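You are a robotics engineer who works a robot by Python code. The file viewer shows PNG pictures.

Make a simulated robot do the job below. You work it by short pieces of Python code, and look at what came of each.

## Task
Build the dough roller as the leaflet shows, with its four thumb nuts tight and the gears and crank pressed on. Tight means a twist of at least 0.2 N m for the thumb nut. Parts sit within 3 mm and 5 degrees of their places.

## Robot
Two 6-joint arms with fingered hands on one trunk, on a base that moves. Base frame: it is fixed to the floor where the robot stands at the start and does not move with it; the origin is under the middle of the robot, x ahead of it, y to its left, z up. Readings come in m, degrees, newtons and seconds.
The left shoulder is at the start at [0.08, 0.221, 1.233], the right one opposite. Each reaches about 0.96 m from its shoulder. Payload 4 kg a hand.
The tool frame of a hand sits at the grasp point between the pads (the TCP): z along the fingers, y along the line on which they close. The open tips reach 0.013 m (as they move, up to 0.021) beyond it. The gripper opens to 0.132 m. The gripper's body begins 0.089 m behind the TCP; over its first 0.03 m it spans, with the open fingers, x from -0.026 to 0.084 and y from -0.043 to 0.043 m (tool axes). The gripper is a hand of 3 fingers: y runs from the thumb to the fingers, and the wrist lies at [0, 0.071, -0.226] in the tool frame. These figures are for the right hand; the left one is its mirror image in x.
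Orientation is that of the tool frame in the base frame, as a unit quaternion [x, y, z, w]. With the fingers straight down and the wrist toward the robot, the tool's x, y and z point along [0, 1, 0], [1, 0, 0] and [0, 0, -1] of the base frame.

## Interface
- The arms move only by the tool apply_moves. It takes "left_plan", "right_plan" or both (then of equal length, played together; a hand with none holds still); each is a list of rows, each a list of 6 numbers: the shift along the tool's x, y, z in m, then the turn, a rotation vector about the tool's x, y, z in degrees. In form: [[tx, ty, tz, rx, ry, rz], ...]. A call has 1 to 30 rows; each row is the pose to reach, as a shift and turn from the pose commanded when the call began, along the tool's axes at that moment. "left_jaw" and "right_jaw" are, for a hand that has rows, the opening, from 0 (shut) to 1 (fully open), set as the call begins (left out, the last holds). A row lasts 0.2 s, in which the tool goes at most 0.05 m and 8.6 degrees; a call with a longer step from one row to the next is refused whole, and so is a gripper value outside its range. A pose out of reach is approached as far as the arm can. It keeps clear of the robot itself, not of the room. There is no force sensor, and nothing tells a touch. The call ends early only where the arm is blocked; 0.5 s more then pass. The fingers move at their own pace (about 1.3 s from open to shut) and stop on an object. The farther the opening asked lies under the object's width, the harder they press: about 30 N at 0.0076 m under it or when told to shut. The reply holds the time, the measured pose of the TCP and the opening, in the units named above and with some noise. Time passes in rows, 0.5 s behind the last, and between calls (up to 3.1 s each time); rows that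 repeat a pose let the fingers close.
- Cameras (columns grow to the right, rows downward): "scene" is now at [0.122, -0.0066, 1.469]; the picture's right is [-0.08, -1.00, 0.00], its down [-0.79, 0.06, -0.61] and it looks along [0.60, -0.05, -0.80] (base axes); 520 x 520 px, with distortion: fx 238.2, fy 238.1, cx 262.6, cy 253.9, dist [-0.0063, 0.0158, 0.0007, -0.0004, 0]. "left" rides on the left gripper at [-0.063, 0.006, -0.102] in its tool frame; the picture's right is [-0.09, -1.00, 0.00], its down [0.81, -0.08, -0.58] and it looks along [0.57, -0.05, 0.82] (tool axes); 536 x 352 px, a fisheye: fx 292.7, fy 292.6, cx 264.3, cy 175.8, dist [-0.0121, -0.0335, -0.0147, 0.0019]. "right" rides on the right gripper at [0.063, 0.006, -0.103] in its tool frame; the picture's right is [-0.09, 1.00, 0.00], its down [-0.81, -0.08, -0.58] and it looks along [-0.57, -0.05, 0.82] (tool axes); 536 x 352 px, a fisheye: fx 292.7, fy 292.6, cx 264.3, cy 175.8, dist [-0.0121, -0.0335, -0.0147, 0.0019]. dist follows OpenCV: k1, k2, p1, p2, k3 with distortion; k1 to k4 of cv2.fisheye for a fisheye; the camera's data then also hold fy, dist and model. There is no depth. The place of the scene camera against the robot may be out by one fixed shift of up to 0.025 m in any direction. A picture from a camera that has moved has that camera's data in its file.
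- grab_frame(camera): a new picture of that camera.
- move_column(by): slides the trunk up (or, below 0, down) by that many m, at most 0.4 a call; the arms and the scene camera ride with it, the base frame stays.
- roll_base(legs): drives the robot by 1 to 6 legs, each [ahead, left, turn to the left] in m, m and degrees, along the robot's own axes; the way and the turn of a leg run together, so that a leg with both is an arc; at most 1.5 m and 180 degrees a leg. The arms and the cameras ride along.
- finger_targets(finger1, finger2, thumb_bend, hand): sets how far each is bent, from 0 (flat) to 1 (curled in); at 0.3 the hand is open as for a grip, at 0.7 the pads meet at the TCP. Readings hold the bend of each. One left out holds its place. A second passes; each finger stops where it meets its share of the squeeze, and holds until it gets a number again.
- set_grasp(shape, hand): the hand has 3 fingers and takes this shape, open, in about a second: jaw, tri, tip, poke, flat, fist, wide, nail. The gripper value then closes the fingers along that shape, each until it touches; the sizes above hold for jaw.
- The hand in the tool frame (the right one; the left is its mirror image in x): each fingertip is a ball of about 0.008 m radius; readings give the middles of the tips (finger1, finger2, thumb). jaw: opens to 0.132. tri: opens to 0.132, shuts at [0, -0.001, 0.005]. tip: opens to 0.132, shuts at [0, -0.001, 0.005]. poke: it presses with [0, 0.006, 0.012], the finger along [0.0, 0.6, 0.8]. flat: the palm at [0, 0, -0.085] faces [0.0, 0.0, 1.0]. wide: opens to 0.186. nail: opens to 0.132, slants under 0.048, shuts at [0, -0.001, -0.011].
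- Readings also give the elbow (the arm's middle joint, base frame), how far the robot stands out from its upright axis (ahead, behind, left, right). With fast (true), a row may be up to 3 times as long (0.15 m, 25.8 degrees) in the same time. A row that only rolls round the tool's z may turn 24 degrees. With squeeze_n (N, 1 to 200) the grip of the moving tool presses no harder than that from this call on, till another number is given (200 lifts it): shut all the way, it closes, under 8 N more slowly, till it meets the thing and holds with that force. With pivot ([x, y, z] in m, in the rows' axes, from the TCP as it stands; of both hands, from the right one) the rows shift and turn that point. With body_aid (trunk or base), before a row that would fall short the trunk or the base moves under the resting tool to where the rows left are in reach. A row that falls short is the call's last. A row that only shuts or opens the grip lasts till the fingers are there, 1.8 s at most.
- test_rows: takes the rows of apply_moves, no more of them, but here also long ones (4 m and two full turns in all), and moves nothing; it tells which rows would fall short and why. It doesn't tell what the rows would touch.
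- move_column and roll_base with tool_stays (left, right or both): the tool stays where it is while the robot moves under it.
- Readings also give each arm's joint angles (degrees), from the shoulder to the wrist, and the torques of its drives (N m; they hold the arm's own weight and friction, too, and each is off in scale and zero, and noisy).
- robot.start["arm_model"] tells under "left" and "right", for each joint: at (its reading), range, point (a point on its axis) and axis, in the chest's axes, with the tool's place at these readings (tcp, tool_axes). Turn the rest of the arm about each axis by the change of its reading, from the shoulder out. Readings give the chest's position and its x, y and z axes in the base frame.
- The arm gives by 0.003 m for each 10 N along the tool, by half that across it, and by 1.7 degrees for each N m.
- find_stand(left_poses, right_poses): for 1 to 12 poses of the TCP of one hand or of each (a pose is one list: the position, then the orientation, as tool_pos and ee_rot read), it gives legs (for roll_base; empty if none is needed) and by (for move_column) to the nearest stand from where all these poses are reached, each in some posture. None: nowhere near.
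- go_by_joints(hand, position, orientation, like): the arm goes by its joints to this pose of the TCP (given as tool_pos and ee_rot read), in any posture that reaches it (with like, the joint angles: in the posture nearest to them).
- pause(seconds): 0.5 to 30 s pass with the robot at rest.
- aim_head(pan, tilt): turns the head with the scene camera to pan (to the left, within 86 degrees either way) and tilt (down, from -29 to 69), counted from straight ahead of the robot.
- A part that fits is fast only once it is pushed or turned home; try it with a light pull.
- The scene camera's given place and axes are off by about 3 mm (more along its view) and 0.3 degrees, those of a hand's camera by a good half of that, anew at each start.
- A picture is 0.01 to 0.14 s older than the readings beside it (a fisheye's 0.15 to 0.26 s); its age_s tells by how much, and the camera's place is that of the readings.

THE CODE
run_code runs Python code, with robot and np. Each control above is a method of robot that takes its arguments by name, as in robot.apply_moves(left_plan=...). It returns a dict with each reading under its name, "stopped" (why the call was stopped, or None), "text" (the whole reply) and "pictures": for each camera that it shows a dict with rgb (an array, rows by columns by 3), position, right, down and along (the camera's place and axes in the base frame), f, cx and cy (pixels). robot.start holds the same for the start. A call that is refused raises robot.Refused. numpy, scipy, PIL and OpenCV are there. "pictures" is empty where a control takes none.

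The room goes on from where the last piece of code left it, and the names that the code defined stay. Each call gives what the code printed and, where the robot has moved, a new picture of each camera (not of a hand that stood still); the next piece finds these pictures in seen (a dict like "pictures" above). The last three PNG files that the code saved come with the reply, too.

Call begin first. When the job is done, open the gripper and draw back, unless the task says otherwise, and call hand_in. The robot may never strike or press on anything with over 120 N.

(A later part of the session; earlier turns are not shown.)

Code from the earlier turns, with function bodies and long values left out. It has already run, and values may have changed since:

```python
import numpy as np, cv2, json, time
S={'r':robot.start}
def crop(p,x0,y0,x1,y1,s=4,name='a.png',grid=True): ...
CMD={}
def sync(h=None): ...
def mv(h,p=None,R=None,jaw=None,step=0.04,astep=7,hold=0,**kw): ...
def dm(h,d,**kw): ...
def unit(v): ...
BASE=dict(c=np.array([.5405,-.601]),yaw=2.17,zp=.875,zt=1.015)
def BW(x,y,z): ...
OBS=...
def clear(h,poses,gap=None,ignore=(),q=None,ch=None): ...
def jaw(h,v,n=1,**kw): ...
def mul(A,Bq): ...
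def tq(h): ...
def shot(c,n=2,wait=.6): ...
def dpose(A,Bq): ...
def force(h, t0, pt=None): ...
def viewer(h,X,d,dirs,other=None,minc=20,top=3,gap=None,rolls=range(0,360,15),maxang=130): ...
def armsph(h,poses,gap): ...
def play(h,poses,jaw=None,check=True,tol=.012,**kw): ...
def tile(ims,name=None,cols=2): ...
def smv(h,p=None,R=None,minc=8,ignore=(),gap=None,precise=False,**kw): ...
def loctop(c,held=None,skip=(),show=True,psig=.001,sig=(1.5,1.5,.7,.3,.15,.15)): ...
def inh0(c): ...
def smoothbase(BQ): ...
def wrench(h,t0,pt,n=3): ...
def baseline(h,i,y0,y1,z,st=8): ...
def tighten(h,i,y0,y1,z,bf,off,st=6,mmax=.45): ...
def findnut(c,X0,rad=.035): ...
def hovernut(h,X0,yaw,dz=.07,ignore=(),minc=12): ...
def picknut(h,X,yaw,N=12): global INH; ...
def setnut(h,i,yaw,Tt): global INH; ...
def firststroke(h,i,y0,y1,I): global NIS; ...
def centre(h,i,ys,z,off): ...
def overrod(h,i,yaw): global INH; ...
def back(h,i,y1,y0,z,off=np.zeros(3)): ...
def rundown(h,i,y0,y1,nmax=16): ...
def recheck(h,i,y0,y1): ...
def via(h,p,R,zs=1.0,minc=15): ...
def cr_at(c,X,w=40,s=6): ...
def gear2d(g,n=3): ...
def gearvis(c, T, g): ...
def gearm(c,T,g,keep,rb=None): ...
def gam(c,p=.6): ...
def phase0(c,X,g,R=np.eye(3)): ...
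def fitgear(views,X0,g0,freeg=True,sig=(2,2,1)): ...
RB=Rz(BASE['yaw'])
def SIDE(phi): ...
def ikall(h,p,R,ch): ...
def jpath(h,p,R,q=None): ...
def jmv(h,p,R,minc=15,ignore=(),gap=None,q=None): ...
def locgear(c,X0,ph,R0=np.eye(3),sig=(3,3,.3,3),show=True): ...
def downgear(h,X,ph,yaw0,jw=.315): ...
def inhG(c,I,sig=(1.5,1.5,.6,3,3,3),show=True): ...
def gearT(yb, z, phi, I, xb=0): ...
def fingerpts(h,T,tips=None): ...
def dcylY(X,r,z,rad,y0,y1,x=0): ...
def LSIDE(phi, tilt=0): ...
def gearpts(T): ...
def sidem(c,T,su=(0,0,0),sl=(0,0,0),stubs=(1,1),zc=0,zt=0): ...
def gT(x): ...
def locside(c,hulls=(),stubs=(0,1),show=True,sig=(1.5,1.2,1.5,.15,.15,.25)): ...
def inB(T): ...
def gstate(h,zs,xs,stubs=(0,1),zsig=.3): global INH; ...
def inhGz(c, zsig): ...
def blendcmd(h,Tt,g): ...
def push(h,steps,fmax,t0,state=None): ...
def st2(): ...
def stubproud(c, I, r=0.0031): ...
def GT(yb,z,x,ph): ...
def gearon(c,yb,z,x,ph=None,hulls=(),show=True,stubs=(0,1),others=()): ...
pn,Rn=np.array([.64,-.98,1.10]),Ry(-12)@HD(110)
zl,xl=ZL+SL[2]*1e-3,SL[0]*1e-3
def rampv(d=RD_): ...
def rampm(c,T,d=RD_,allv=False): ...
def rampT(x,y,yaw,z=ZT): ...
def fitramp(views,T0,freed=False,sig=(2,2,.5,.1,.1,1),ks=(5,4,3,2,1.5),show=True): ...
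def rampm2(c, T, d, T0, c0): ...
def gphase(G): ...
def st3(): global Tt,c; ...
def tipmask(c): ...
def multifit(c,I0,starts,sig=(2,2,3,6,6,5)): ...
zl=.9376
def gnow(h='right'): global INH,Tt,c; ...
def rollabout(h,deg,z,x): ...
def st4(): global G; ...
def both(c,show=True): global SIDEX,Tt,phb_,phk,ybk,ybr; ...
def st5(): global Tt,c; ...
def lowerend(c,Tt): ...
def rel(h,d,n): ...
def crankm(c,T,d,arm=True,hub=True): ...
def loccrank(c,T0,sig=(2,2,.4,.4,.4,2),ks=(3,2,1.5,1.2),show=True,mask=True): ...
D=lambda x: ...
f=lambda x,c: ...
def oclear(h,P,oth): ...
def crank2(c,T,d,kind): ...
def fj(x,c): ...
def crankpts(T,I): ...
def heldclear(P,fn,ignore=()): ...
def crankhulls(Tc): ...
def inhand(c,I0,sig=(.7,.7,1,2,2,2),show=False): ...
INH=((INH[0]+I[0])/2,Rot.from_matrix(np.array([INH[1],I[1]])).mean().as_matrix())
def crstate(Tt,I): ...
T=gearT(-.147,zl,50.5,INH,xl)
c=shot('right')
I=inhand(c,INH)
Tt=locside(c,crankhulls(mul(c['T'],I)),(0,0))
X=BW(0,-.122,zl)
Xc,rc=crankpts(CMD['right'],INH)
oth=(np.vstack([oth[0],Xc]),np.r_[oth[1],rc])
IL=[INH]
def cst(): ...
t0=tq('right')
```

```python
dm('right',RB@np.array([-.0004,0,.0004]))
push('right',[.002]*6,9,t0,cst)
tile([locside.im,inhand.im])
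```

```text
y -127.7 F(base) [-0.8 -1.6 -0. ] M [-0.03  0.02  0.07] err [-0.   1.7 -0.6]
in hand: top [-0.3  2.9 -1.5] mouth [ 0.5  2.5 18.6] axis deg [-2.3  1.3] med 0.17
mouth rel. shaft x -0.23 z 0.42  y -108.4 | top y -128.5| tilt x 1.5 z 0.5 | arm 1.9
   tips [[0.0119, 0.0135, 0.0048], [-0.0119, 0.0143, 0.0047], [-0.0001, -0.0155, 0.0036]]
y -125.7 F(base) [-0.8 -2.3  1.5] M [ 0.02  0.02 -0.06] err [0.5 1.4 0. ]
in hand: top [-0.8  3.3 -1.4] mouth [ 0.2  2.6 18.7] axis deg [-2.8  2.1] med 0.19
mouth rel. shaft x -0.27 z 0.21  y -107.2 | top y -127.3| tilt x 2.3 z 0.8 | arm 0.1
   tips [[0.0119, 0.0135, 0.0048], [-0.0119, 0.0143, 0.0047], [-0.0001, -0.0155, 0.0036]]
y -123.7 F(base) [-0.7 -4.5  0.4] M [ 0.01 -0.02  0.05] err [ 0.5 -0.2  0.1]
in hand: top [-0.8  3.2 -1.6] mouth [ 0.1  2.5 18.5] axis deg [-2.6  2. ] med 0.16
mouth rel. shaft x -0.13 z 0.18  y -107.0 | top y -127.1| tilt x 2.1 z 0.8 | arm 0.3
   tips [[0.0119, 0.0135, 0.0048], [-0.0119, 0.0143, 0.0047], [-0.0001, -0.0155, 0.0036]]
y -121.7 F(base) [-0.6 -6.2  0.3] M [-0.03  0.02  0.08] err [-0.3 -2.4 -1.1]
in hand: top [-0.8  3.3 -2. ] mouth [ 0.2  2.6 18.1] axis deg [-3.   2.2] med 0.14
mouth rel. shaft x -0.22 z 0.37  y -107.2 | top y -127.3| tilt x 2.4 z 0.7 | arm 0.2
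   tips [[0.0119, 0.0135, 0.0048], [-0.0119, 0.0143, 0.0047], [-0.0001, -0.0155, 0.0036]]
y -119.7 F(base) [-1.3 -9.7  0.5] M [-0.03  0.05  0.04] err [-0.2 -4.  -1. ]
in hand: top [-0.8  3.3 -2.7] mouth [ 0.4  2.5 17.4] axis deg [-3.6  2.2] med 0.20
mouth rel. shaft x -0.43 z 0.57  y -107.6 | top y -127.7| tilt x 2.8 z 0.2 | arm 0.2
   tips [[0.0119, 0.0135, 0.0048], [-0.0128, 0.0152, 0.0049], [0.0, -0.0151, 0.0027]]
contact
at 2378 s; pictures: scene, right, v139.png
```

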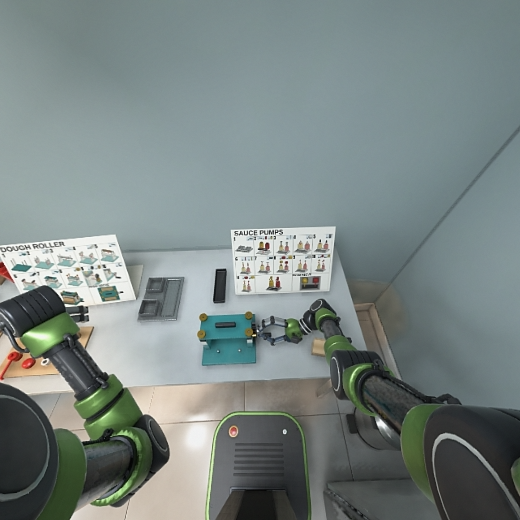

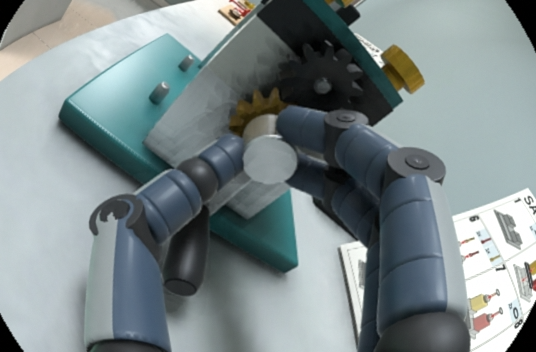

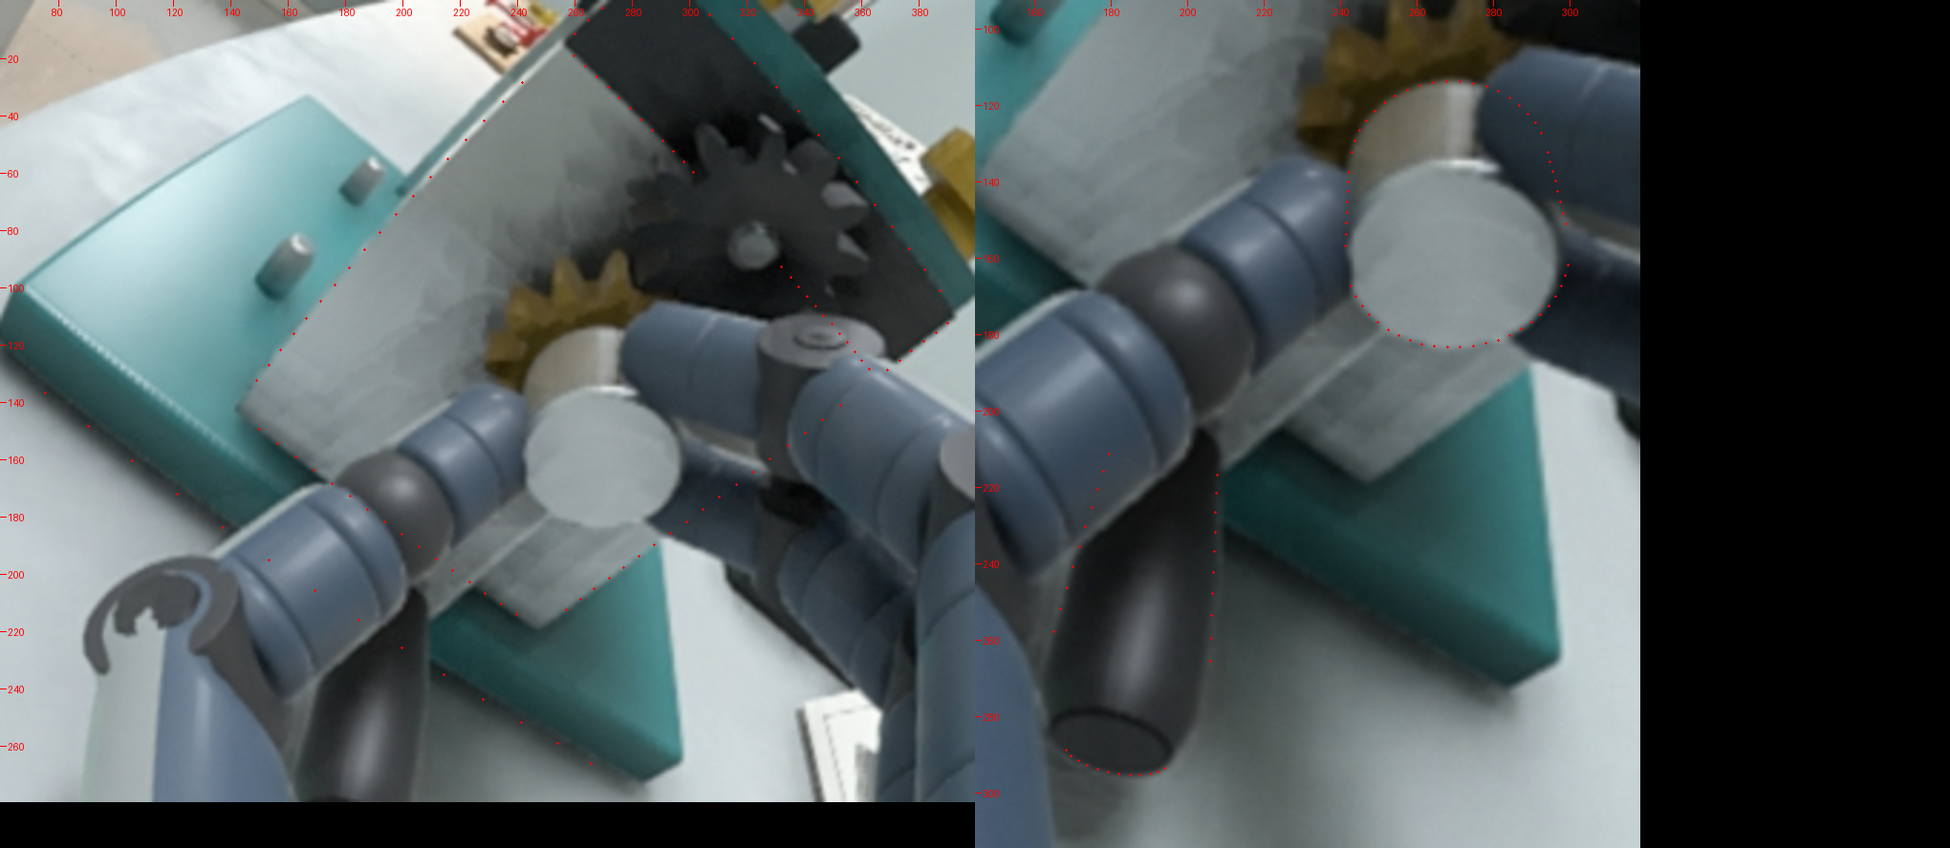

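```python
push('right',[.002]*3,17,t0,cst)
tile([locside.im,inhand.im])
```

```text
y -117.7 F(base) [ -1.5 -12.3   0.8] M [-0.03  0.02  0.07] err [ 1.1 -6.3 -0.5]
in hand: top [-1.   3.1 -2.8] mouth [ 0.2  2.2 17.3] axis deg [-3.4  2.3] med 0.15
mouth rel. shaft x -0.39 z 0.31  y -107.3 | top y -127.4| tilt x 2.8 z 0.4 | arm 0.4
   tips [[0.0115, 0.0129, 0.0037], [-0.0128, 0.0152, 0.0049], [0.0, -0.0151, 0.0027]]
y -115.7 F(base) [ -1.3 -13.8   0.7] M [-0.1   0.04  0.14] err [ 1.2 -8.1 -0.4]
in hand: top [-0.8  3.  -3.2] mouth [ 0.3  2.2 16.9] axis deg [-3.3  2.2] med 0.13
mouth rel. shaft x -0.39 z 0.48  y -107.4 | top y -127.5| tilt x 2.6 z 0.4 | arm 0.5
   tips [[0.0115, 0.0129, 0.0037], [-0.0128, 0.0152, 0.0049], [0.0, -0.0151, 0.0027]]
y -113.7 F(base) [ -1.3 -15.7   2.1] M [-0.09  0.11  0.06] err [-1.2 -8.2  0.4]
in hand: top [-0.9  3.4 -4.1] mouth [ 0.3  2.6 16. ] axis deg [-3.3  2.2] med 0.15
mouth rel. shaft x -0.50 z 0.41  y -107.6 | top y -127.6| tilt x 2.6 z 0.2 | arm 0.7
   tips [[0.012, 0.015, 0.0036], [-0.0121, 0.0147, 0.005], [0.0001, -0.0138, 0.0018]]
at 2381 s; pictures: scene, v140.png
```

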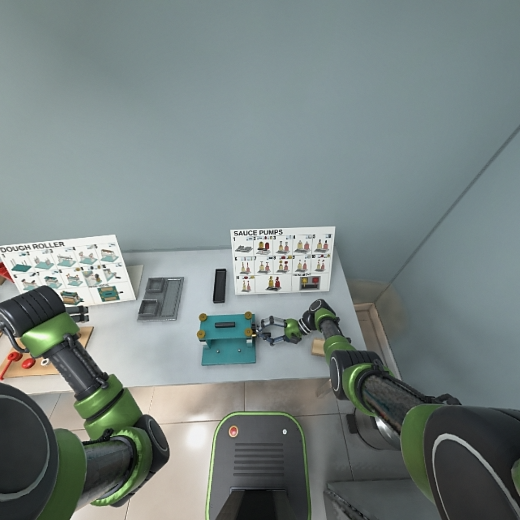

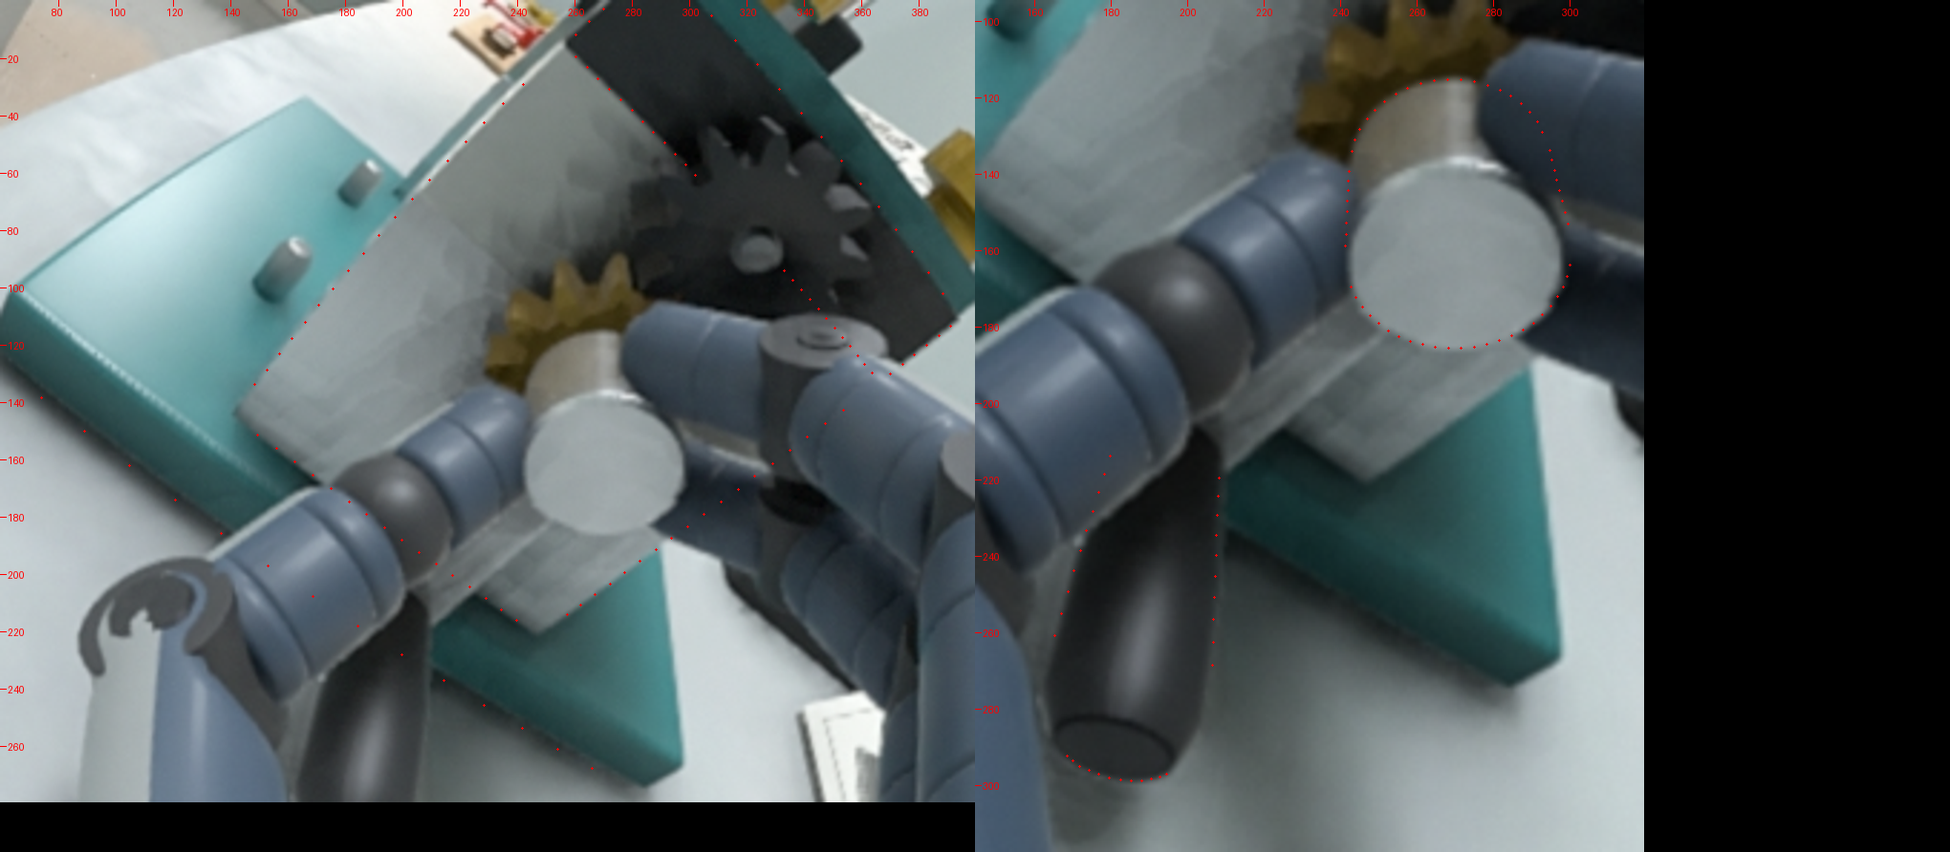

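```python
push('right',[-.006,-.004],30,t0,cst)
for i in range(5):
    push('right',[-.0015],30,t0,cst)
    Fb=RB.T@force('right',t0)[:3]
    if Fb[1]>4.5 or inB(mul(cst.T,IL[-1]))[1]<-.1290: break
tile([locside.im,inhand.im])
```

```text
y -119.7 F(base) [-0.7 -8.  -0.1] M [-0.02  0.05 -0.02] err [-1.4 -2.3  0.5]
in hand: top [-0.9  3.2 -3.9] mouth [ 0.2  2.5 16.2] axis deg [-3.2  1.9] med 0.13
mouth rel. shaft x -0.52 z 0.45  y -107.6 | top y -127.7| tilt x 2.3 z 0.1 | arm 1.0
   tips [[0.0116, 0.0145, 0.0038], [-0.0121, 0.0147, 0.005], [0.0002, -0.0151, 0.0032]]
y -123.7 F(base) [-0.7 -1.8  1.8] M [ 0.    0.08 -0.06] err [0.5 0.7 0. ]
in hand: top [-0.8  3.5 -3.4] mouth [ 0.5  2.8 16.6] axis deg [-3.7  2.2] med 0.13
mouth rel. shaft x -0.50 z 0.69  y -107.6 | top y -127.7| tilt x 2.9 z 0.3 | arm 0.6
   tips [[0.0116, 0.0145, 0.0038], [-0.0121, 0.0147, 0.005], [0.0002, -0.0137, 0.003]]
y -125.2 F(base) [-0.4 -0.8  2.3] M [-0.04  0.06  0.  ] err [-0.8  0.2 -0.8]
in hand: top [-0.7  3.8 -2.9] mouth [ 0.8  3.1 17.1] axis deg [-4.1  1.9] med 0.18
mouth rel. shaft x -0.65 z 0.77  y -108.0 | top y -128.1| tilt x 3.0 z -0.2 | arm 0.5
   tips [[0.0116, 0.0145, 0.0038], [-0.0121, 0.0147, 0.005], [0.0004, -0.0138, 0.0026]]
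y -126.7 F(base) [0.5 1.9 0.4] M [ 0.04  0.02 -0.02] err [-0.9  1.4 -0.7]
in hand: top [-0.9  3.5 -2. ] mouth [ 0.3  2.8 18.1] axis deg [-3.5  2.1] med 0.14
mouth rel. shaft x -0.45 z 0.41  y -107.7 | top y -127.8| tilt x 2.6 z 0.5 | arm 0.3
   tips [[0.0116, 0.0145, 0.0038], [-0.0121, 0.0147, 0.005], [-0.0002, -0.015, 0.0028]]
y -128.2 F(base) [0.5 1.9 0.2] M [ 0.02  0.02 -0.02] err [-0.7  3.1 -0.5]
in hand: top [-0.9  3.5 -2.1] mouth [ 0.4  2.7 17.9] axis deg [-3.7  2.1] med 0.18
mouth rel. shaft x -0.52 z 0.49  y -108.9 | top y -129.0| tilt x 2.8 z 0.4 | arm 0.3
   tips [[0.0116, 0.0145, 0.0038], [-0.0121, 0.0147, 0.005], [-0.0002, -0.015, 0.0028]]
at 2387 s; pictures: scene, right, left, v141.png
```

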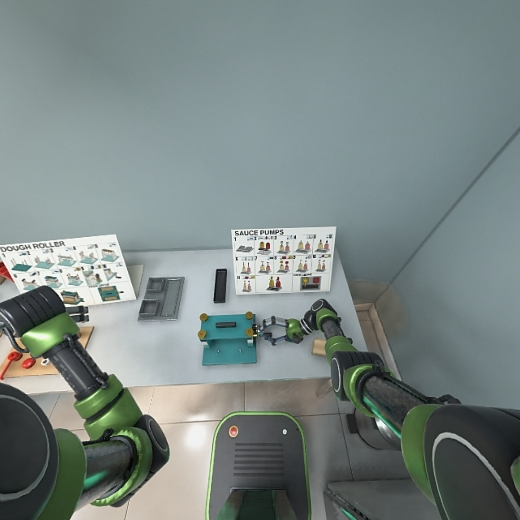

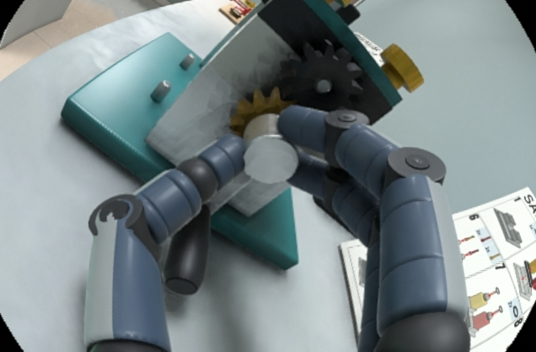

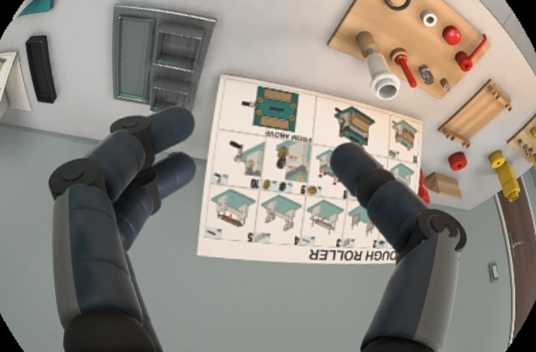

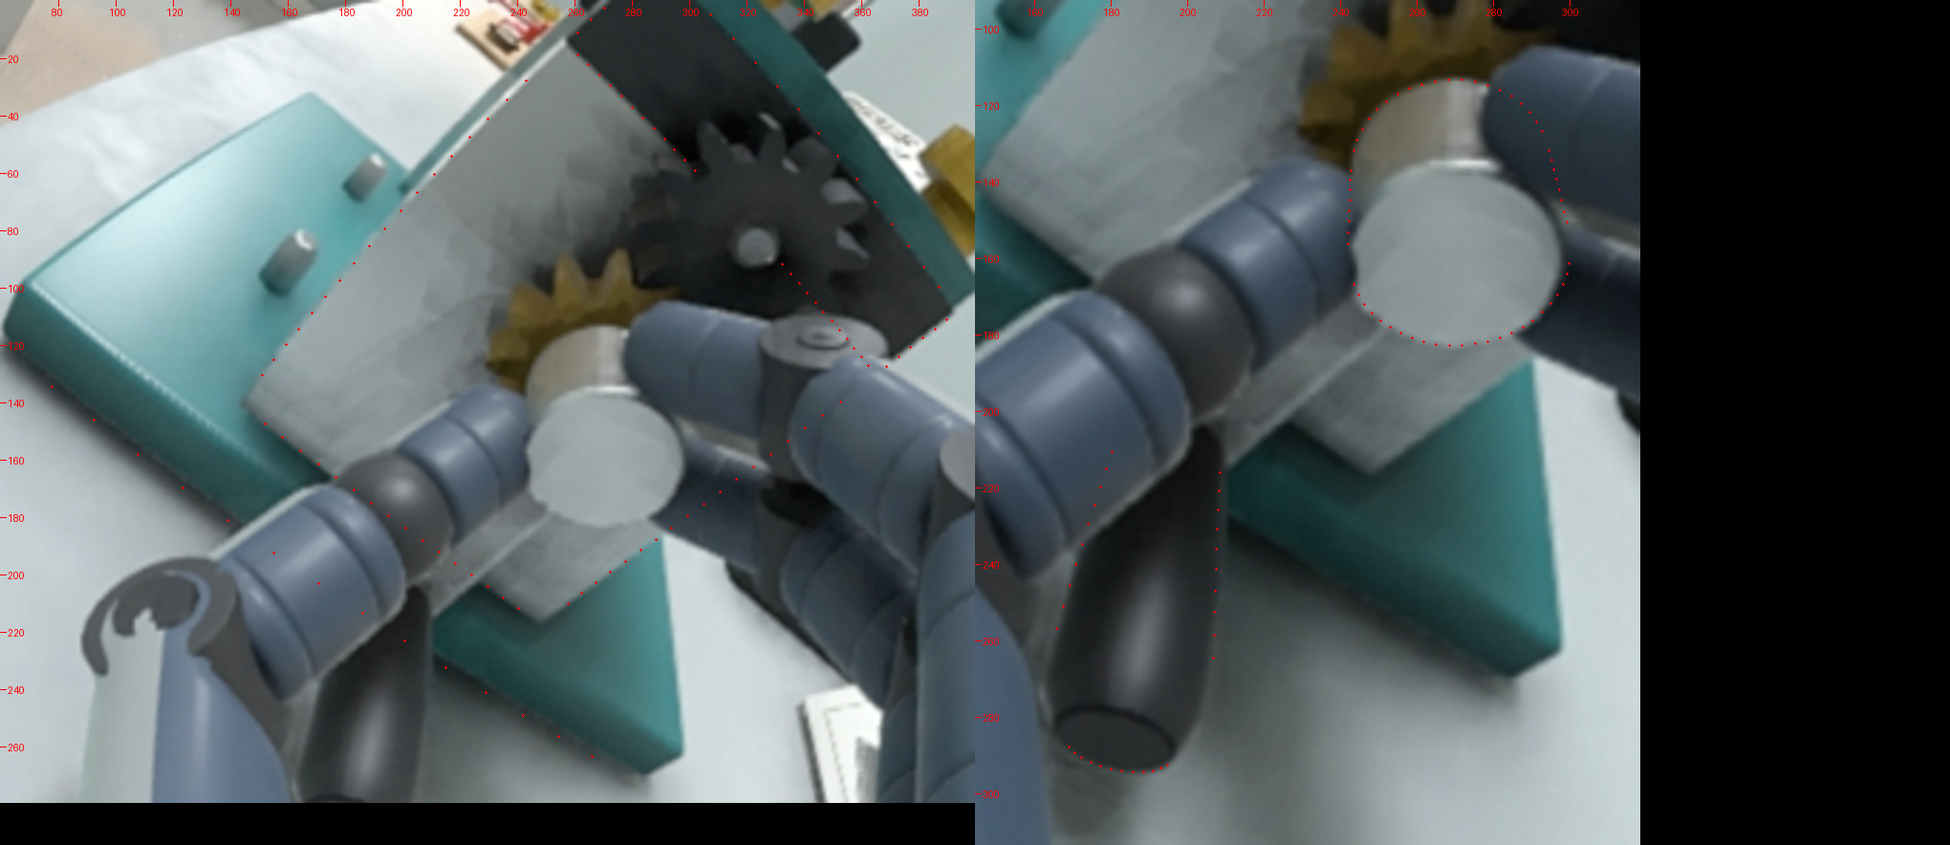

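```python
ims=[]
for i in range(4):
    push('right',[-.0015],30,t0,cst); ims.append(crop(gam(cst.c,.7),200,50,380,200,5,None))
    Fb=RB.T@force('right',t0)[:3]
    if Fb[1]>5 or inB(mul(cst.T,IL[-1]))[1]<-.1325: break
tile(ims)
```

```text
y -129.7 F(base) [ 0.2  2.  -0.3] M [ 0.    0.02 -0.01] err [-1.6  4.1  0.8]
in hand: top [-0.9  3.4 -2.4] mouth [ 0.5  2.8 17.6] axis deg [-4.2  1.9] med 0.17
mouth rel. shaft x -0.68 z 0.68  y -109.6 | top y -129.7| tilt x 3.1 z 0.0 | arm 0.4
   tips [[0.0116, 0.0145, 0.0038], [-0.0121, 0.0147, 0.005], [-0.0002, -0.015, 0.0028]]
y -131.2 F(base) [ 0.5  4.2 -0.8] M [ 0.02 -0.02 -0.01] err [-1.7  5.6  0.7]
in hand: top [-1.   3.5 -1.8] mouth [ 0.3  2.7 18.2] axis deg [-3.6  2.3] med 0.13
mouth rel. shaft x -0.51 z 0.39  y -109.1 | top y -129.2| tilt x 2.9 z 0.6 | arm 0.3
   tips [[0.0116, 0.0145, 0.0038], [-0.0121, 0.0147, 0.005], [-0.0002, -0.015, 0.0028]]
y -132.7 F(base) [ 0.6  7.2 -0.7] M [ 0.02 -0.02 -0.05] err [-0.6  5.6  1.1]
in hand: top [-1.1  3.4 -1.7] mouth [ 0.3  2.7 18.4] axis deg [-3.9  2. ] med 0.17
mouth rel. shaft x -0.52 z 0.38  y -109.3 | top y -129.4| tilt x 2.8 z 0.2 | arm 0.3
   tips [[0.0116, 0.0145, 0.0038], [-0.0121, 0.0147, 0.005], [-0.0002, -0.015, 0.0028]]
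at 2390 s; pictures: scene, v142.png
```

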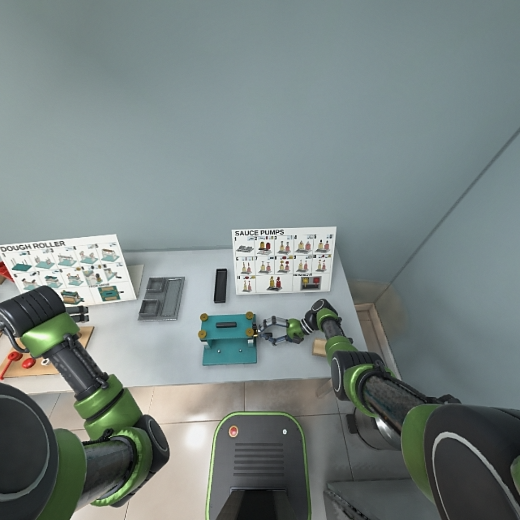

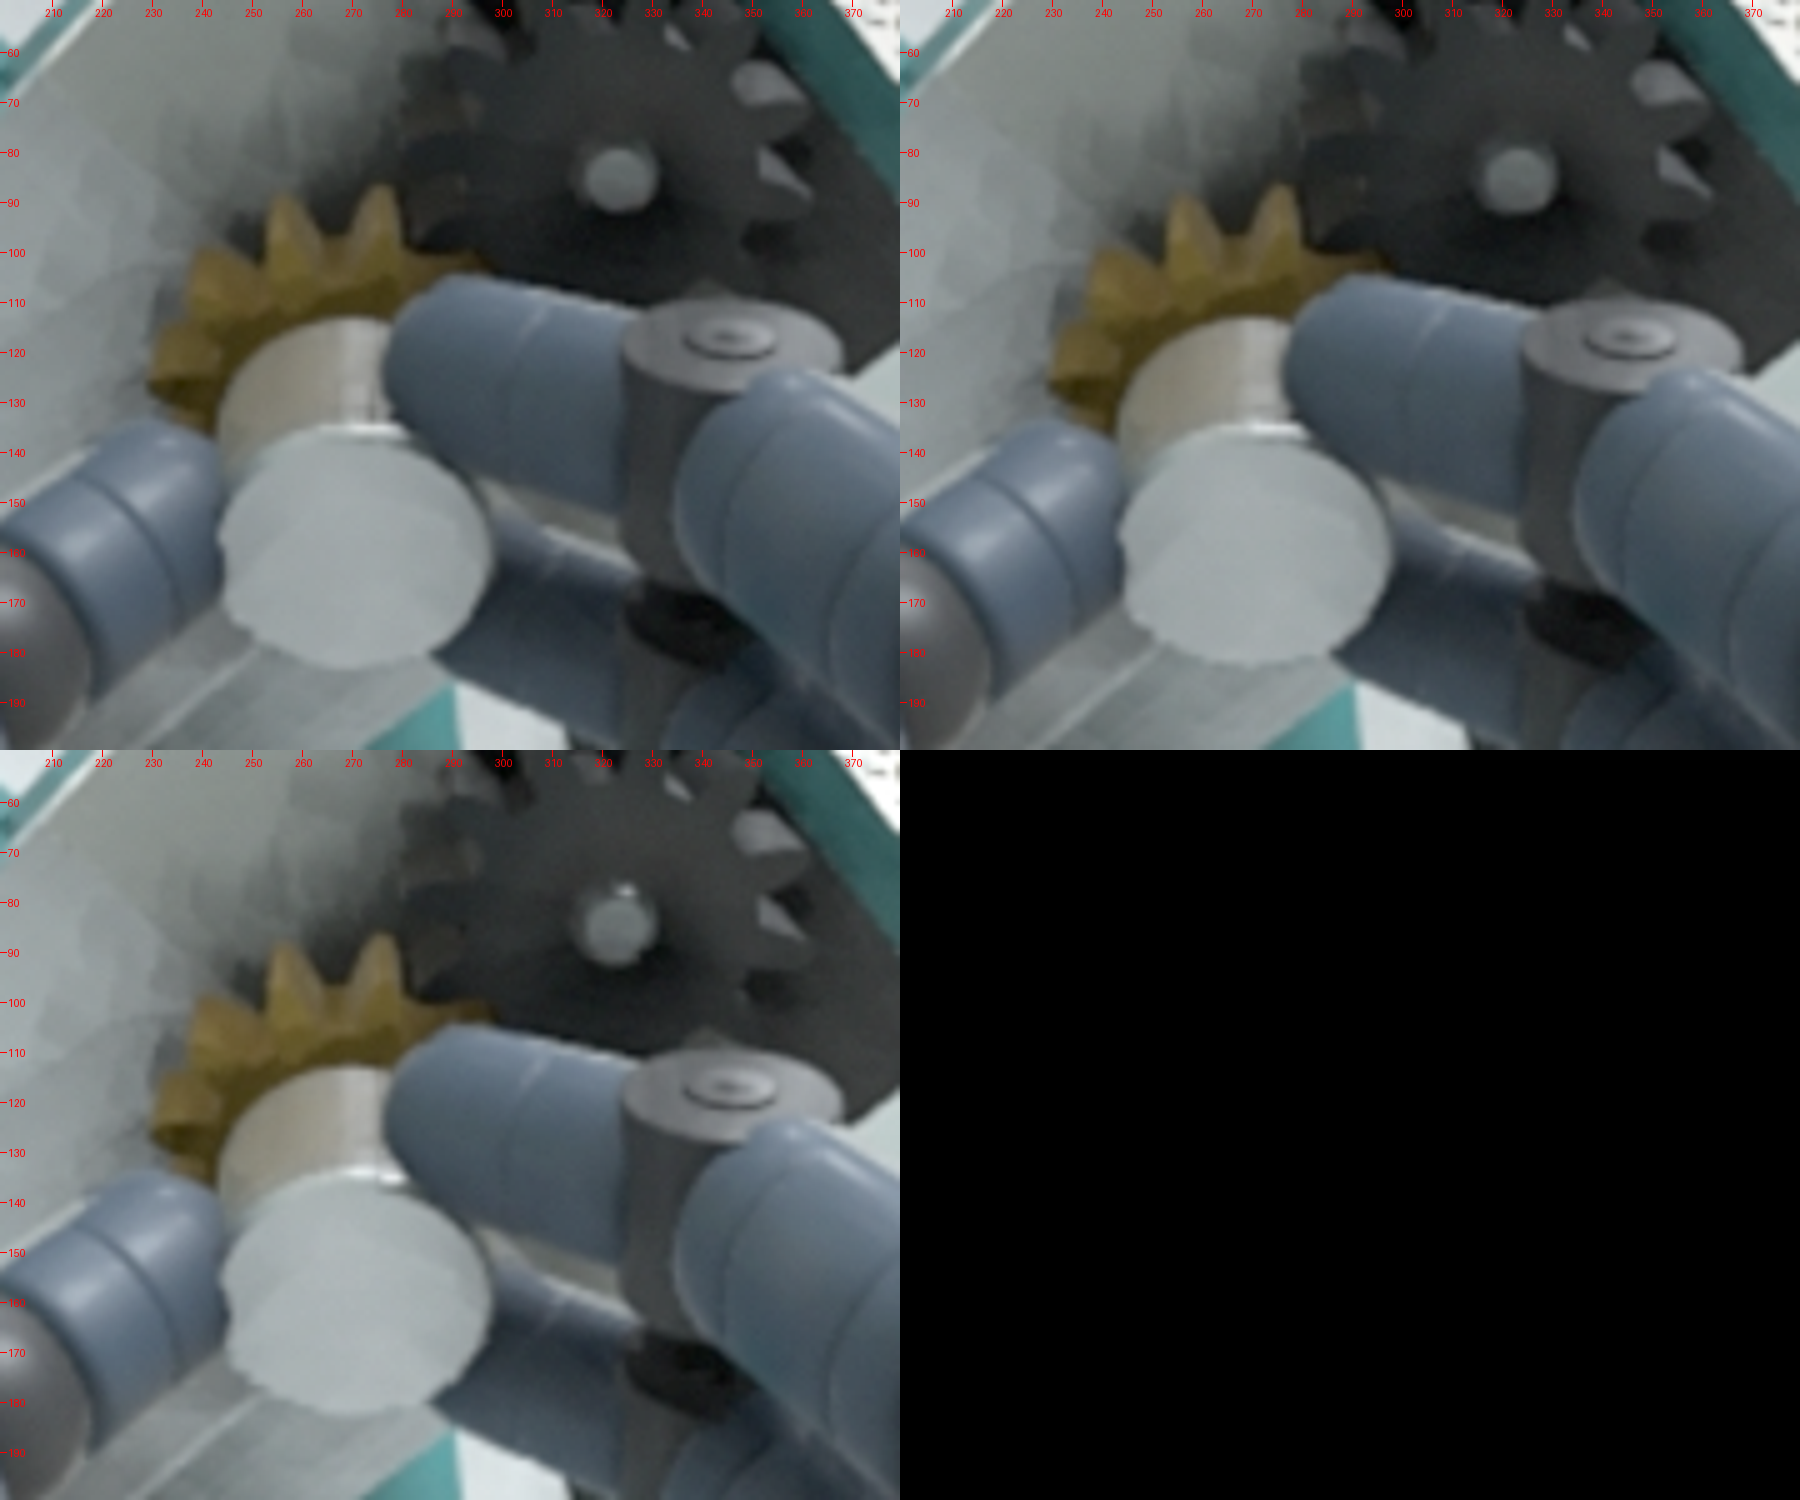

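```python
push('right',[.004,.002,.001],30,t0,cst)
```

```text
y -128.7 F(base) [ 0.3  1.5 -0.2] M [-0.01  0.01  0.06] err [-0.5  1.9  1.1]
in hand: top [-0.9  3.5 -2.4] mouth [ 0.5  2.8 17.6] axis deg [-4.  2.] med 0.19
mouth rel. shaft x -0.65 z 0.58  y -109.6 | top y -129.7| tilt x 3.0 z 0.0 | arm 0.3
   tips [[0.0116, 0.0145, 0.0038], [-0.0121, 0.0147, 0.005], [-0.0002, -0.015, 0.0028]]
y -126.7 F(base) [ 0.9 -0.7 -0.8] M [ 0.04 -0.02  0.  ] err [-1.2  1.2 -0.3]
in hand: top [-0.9  3.4 -2.8] mouth [ 0.5  2.8 17.3] axis deg [-4.2  1.9] med 0.18
mouth rel. shaft x -1.33 z 0.69  y -109.7 | top y -129.8| tilt x 2.9 z -0.2 | arm 0.6
   tips [[0.0116, 0.0145, 0.0038], [-0.0121, 0.0147, 0.005], [0.0001, -0.0149, 0.0028]]
y -125.7 F(base) [-0.  -2.2 -0.3] M [ 0.01  0.01 -0.03] err [-1.3  1.8  0.6]
in hand: top [-1.   3.3 -2.6] mouth [ 0.2  2.6 17.4] axis deg [-3.7  2. ] med 0.17
mouth rel. shaft x -1.16 z 0.46  y -108.2 | top y -128.3| tilt x 2.6 z 0.2 | arm 0.8
   tips [[0.0116, 0.0145, 0.0038], [-0.0121, 0.0147, 0.005], [0.0001, -0.0149, 0.0028]]
at 2393 s; pictures: scene
```

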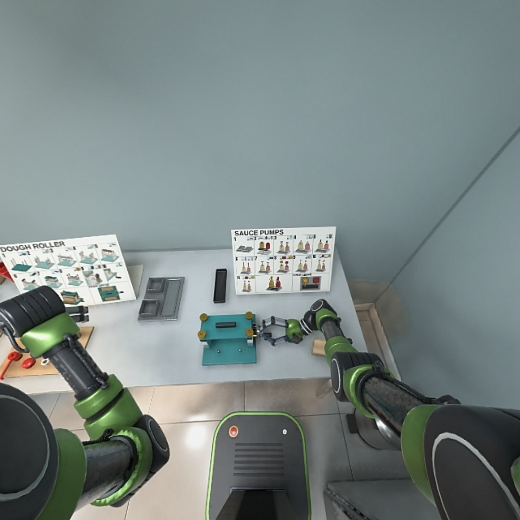

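```python
jaw('right',.3); sync('right'); t0=tq('right')
c=shot('right'); cc0=c
p0=CMD['right'][0].copy()
P=[(p0+RB@np.array(d),CMD['right'][1]) for d in ((0,-.008,.001),(0,-.016,.003),(0,-.023,.006),(0,-.027,.012),(0,-.03,.022),(0,-.035,.035))]
print(clear('right',P,ignore=('stub','gearK')))
play('right',P[:3]); print(force('right',t0)); cc1=shot('right')
play('right',P[3:]); cc2=shot('right')
tile([crop(gam(v,.8),100,20,400,320,3,None) for v in (cc0,cc1,cc2)])
```

```text
[(10, 'ramp2'), (22, 'table'), (23, 'ramp2b')]
[ 0.341   1.1586 -0.1342 -0.0001 -0.0307  0.0477]
at 2398 s; pictures: scene, right, v143.png
```

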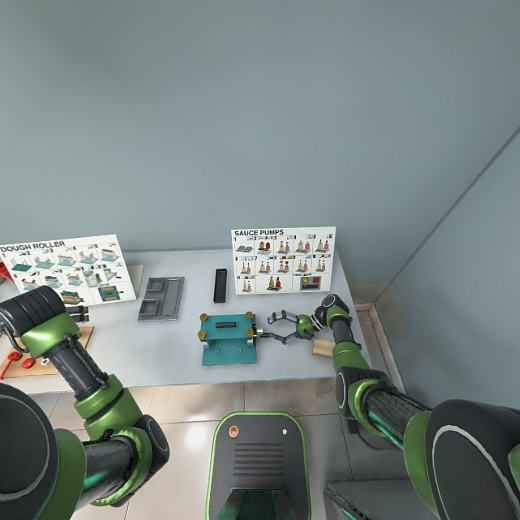

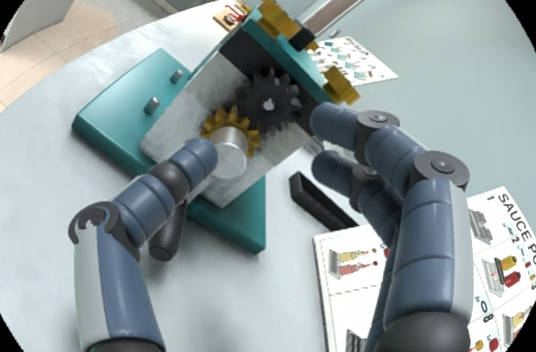

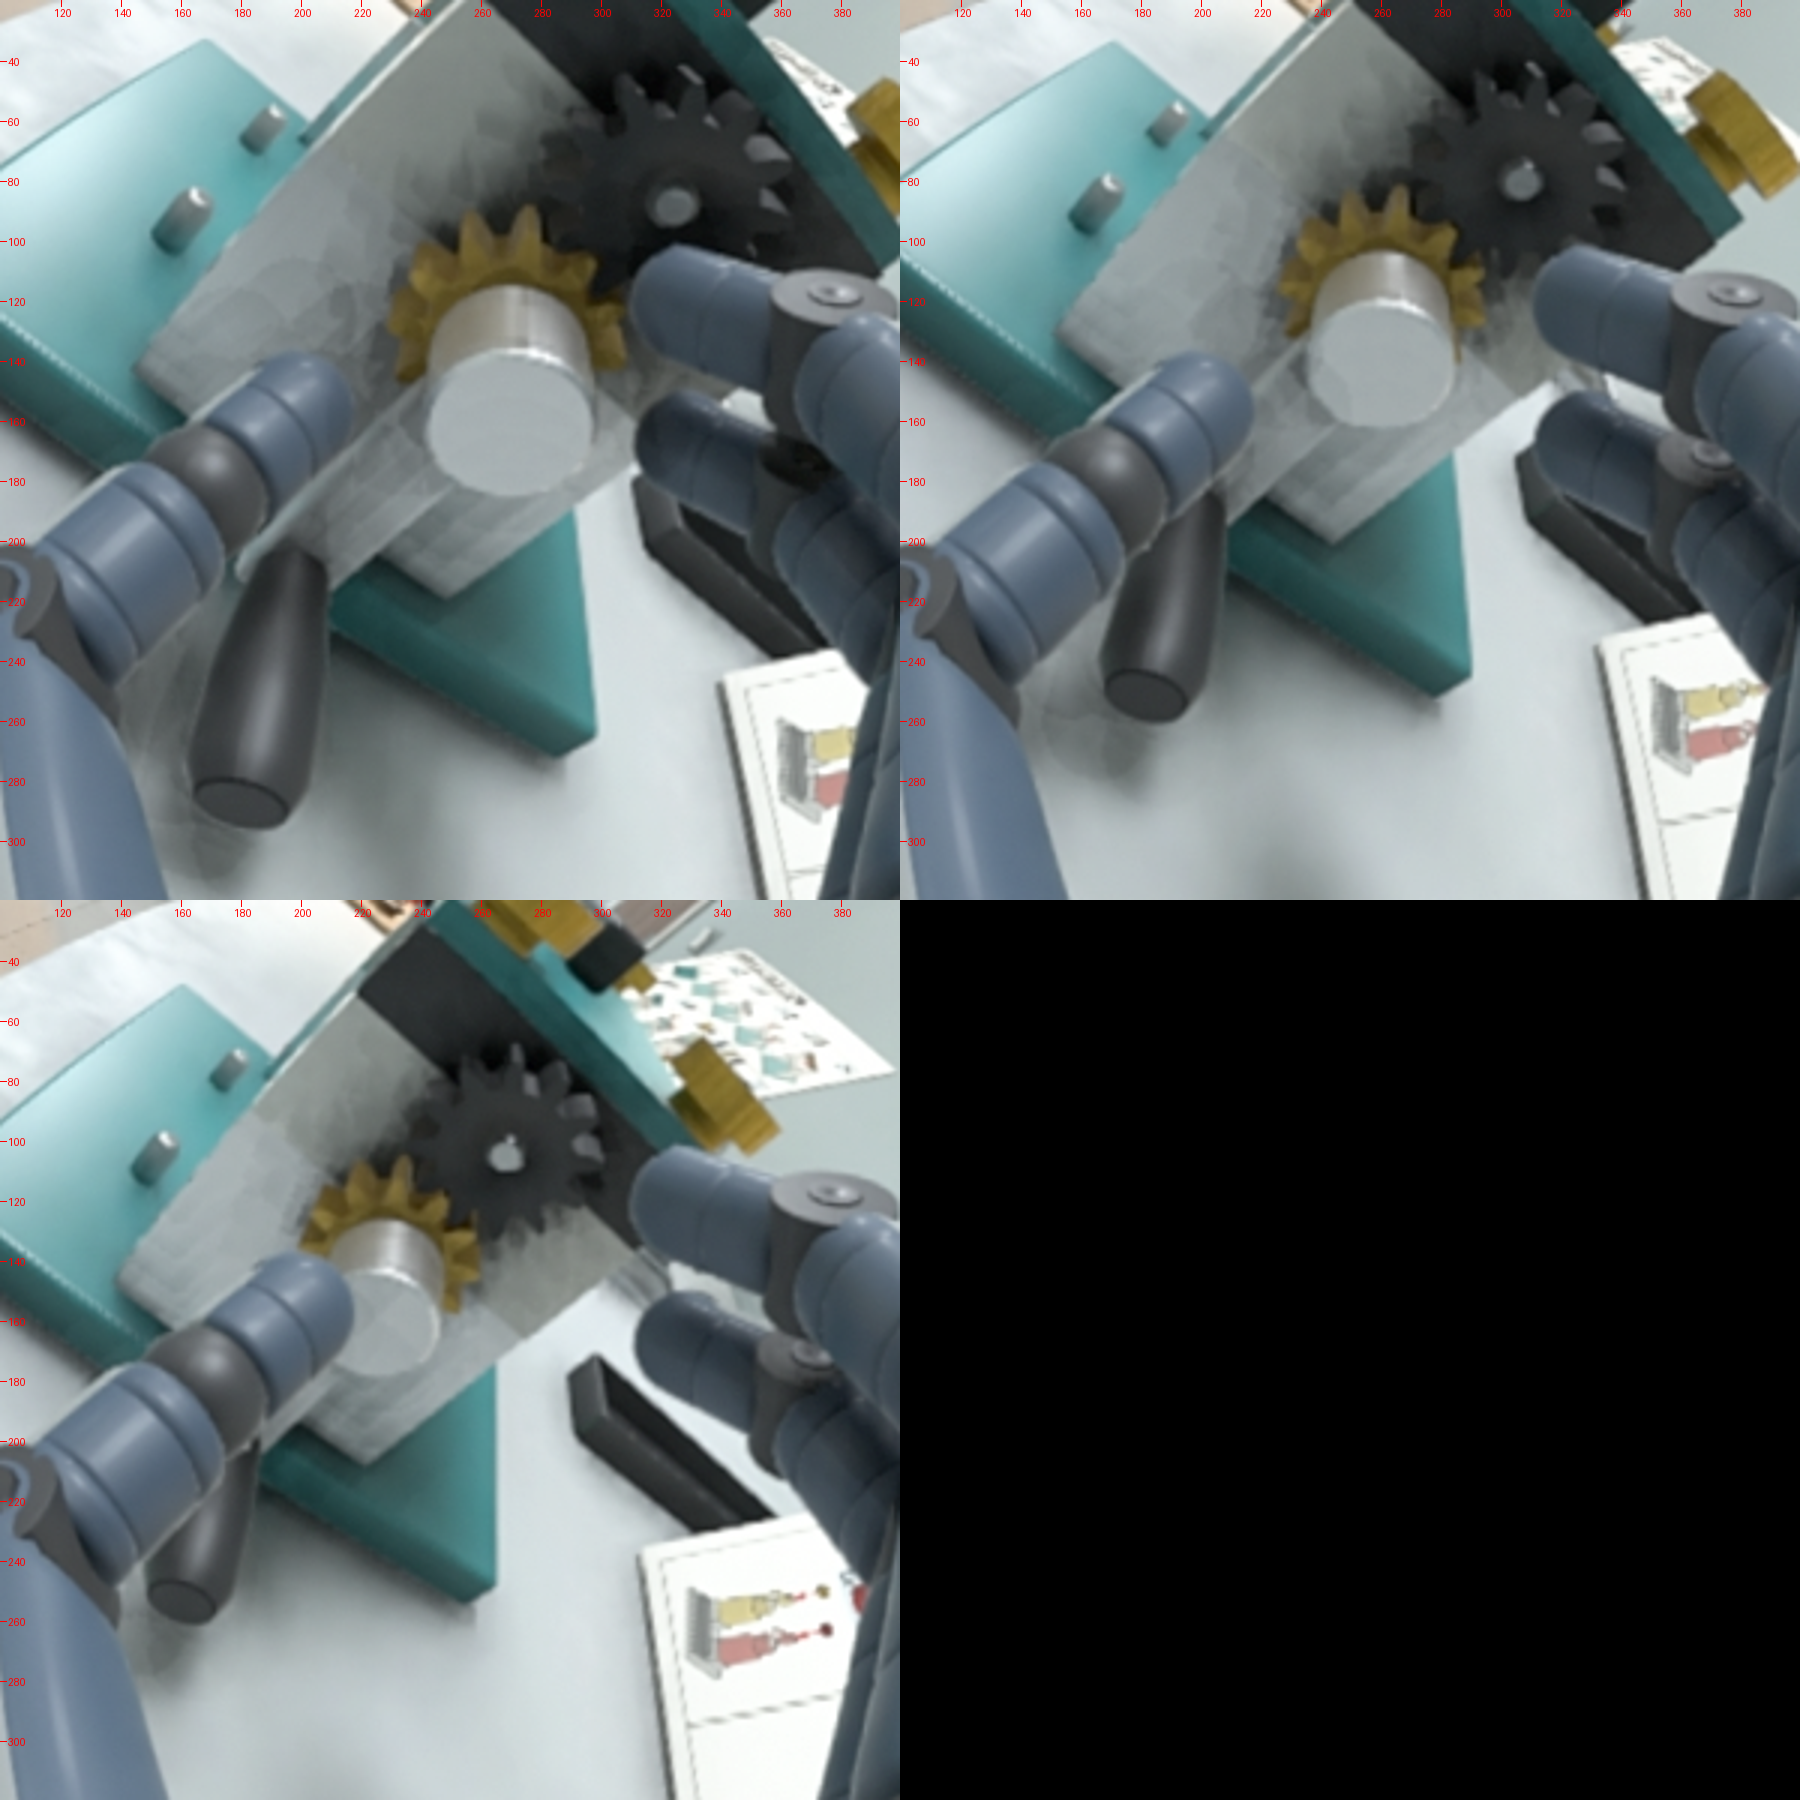

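```python
print(OBS['stub'],OBS['gearK'])
OBS['stub']=(BW(0,-.11,0)[:2],BASE['yaw'],(.02,.02),.958); OBS['chandle']=(BW(0,-.14,0)[:2],BASE['yaw'],(.011,.026),.893)
smv('right',CMD['right'][0]+[0,-.03,.015],minc=8)
jmv('right',pn,Rn,minc=12); jaw('right',1.0)
X=BW(0,-.108,zl)
VA=viewer('right',X,.2,[unit([a,b,-1]) for a in (.35,.5,.7) for b in (0,.03)],minc=20,maxang=100)
VB=viewer('right',X,.2,[unit([1,b,-a]) for a in (.4,.6,.8) for b in (0.035,)],minc=20,maxang=100)
```

```text
((np.float64(0.5447786987841047), np.float64(-0.7139189653544297)), 2.2, (0.005, 0.011), 0.943) ((np.float64(0.544210729918958), np.float64(-0.6989297221657886)), 2.2, (0.019, 0.007), 0.991)
[ 0.508  -0.7185  1.0087] 23 (32, 'nut1') [ 0.4471  0.0268 -0.8941] 105 67
[ 0.4978 -0.7183  1.0025] 21 (35, 'nut1') [ 0.5733  0.0246 -0.819 ] 105 65
[ 0.5175 -0.7186  1.0128] 24 (28, 'nut1') [ 0.3302  0.0283 -0.9435] 105 70
[ 0.4814 -0.7185  0.9866] 14 (34, 'nut3') [ 0.7806  0.0273 -0.6245] 105 65
[ 0.4802 -0.7179  0.9852] 9 (42, 'nut3') [ 0.7806  0.0273 -0.6245] 120 50
[ 0.4826 -0.7186  0.9882] 19 (23, 'nut3') [ 0.7806  0.0273 -0.6245] 90 80
at 2405 s; pictures: scene, right
```

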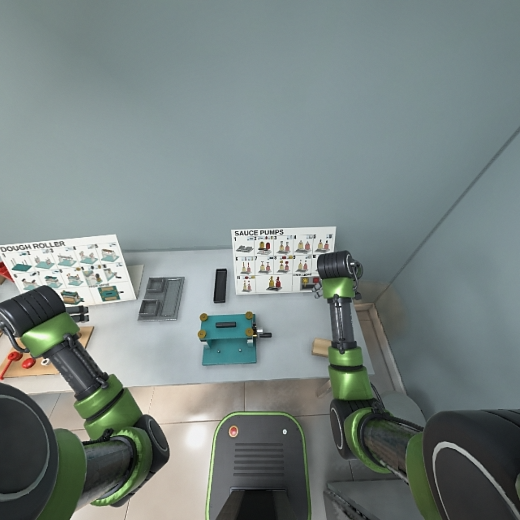

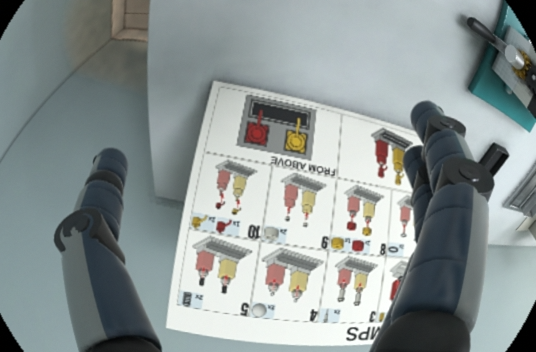

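```python
p,R=VA[1]; jmv('right',p+[-.01,0,.07],R,minc=20); smv('right',p,R,minc=20)
cV1=shot('right'); Tt=loctop(cV1,show=True); print(dpose(Tt,cV1['T']))
tile([crop(gam(cV1,.8),0,0,536,352,2,None),crop(gam(cV1,.8),190,100,350,260,6,None)])
```

```text
fit [ 0.5485 -1.692  -0.3971 -0.1816  0.0284  0.0418  0.     -0.      0.    ] 
 sd [0.3588 0.1469 0.3152 0.145  0.1237 0.1221 0.001  0.001  0.0005] med px 0.27 n 68/160
(array([-0.18,  1.57,  0.43]), array([-0.03, -0.04,  0.18]))
at 2410 s; pictures: scene, right, v144.png
```

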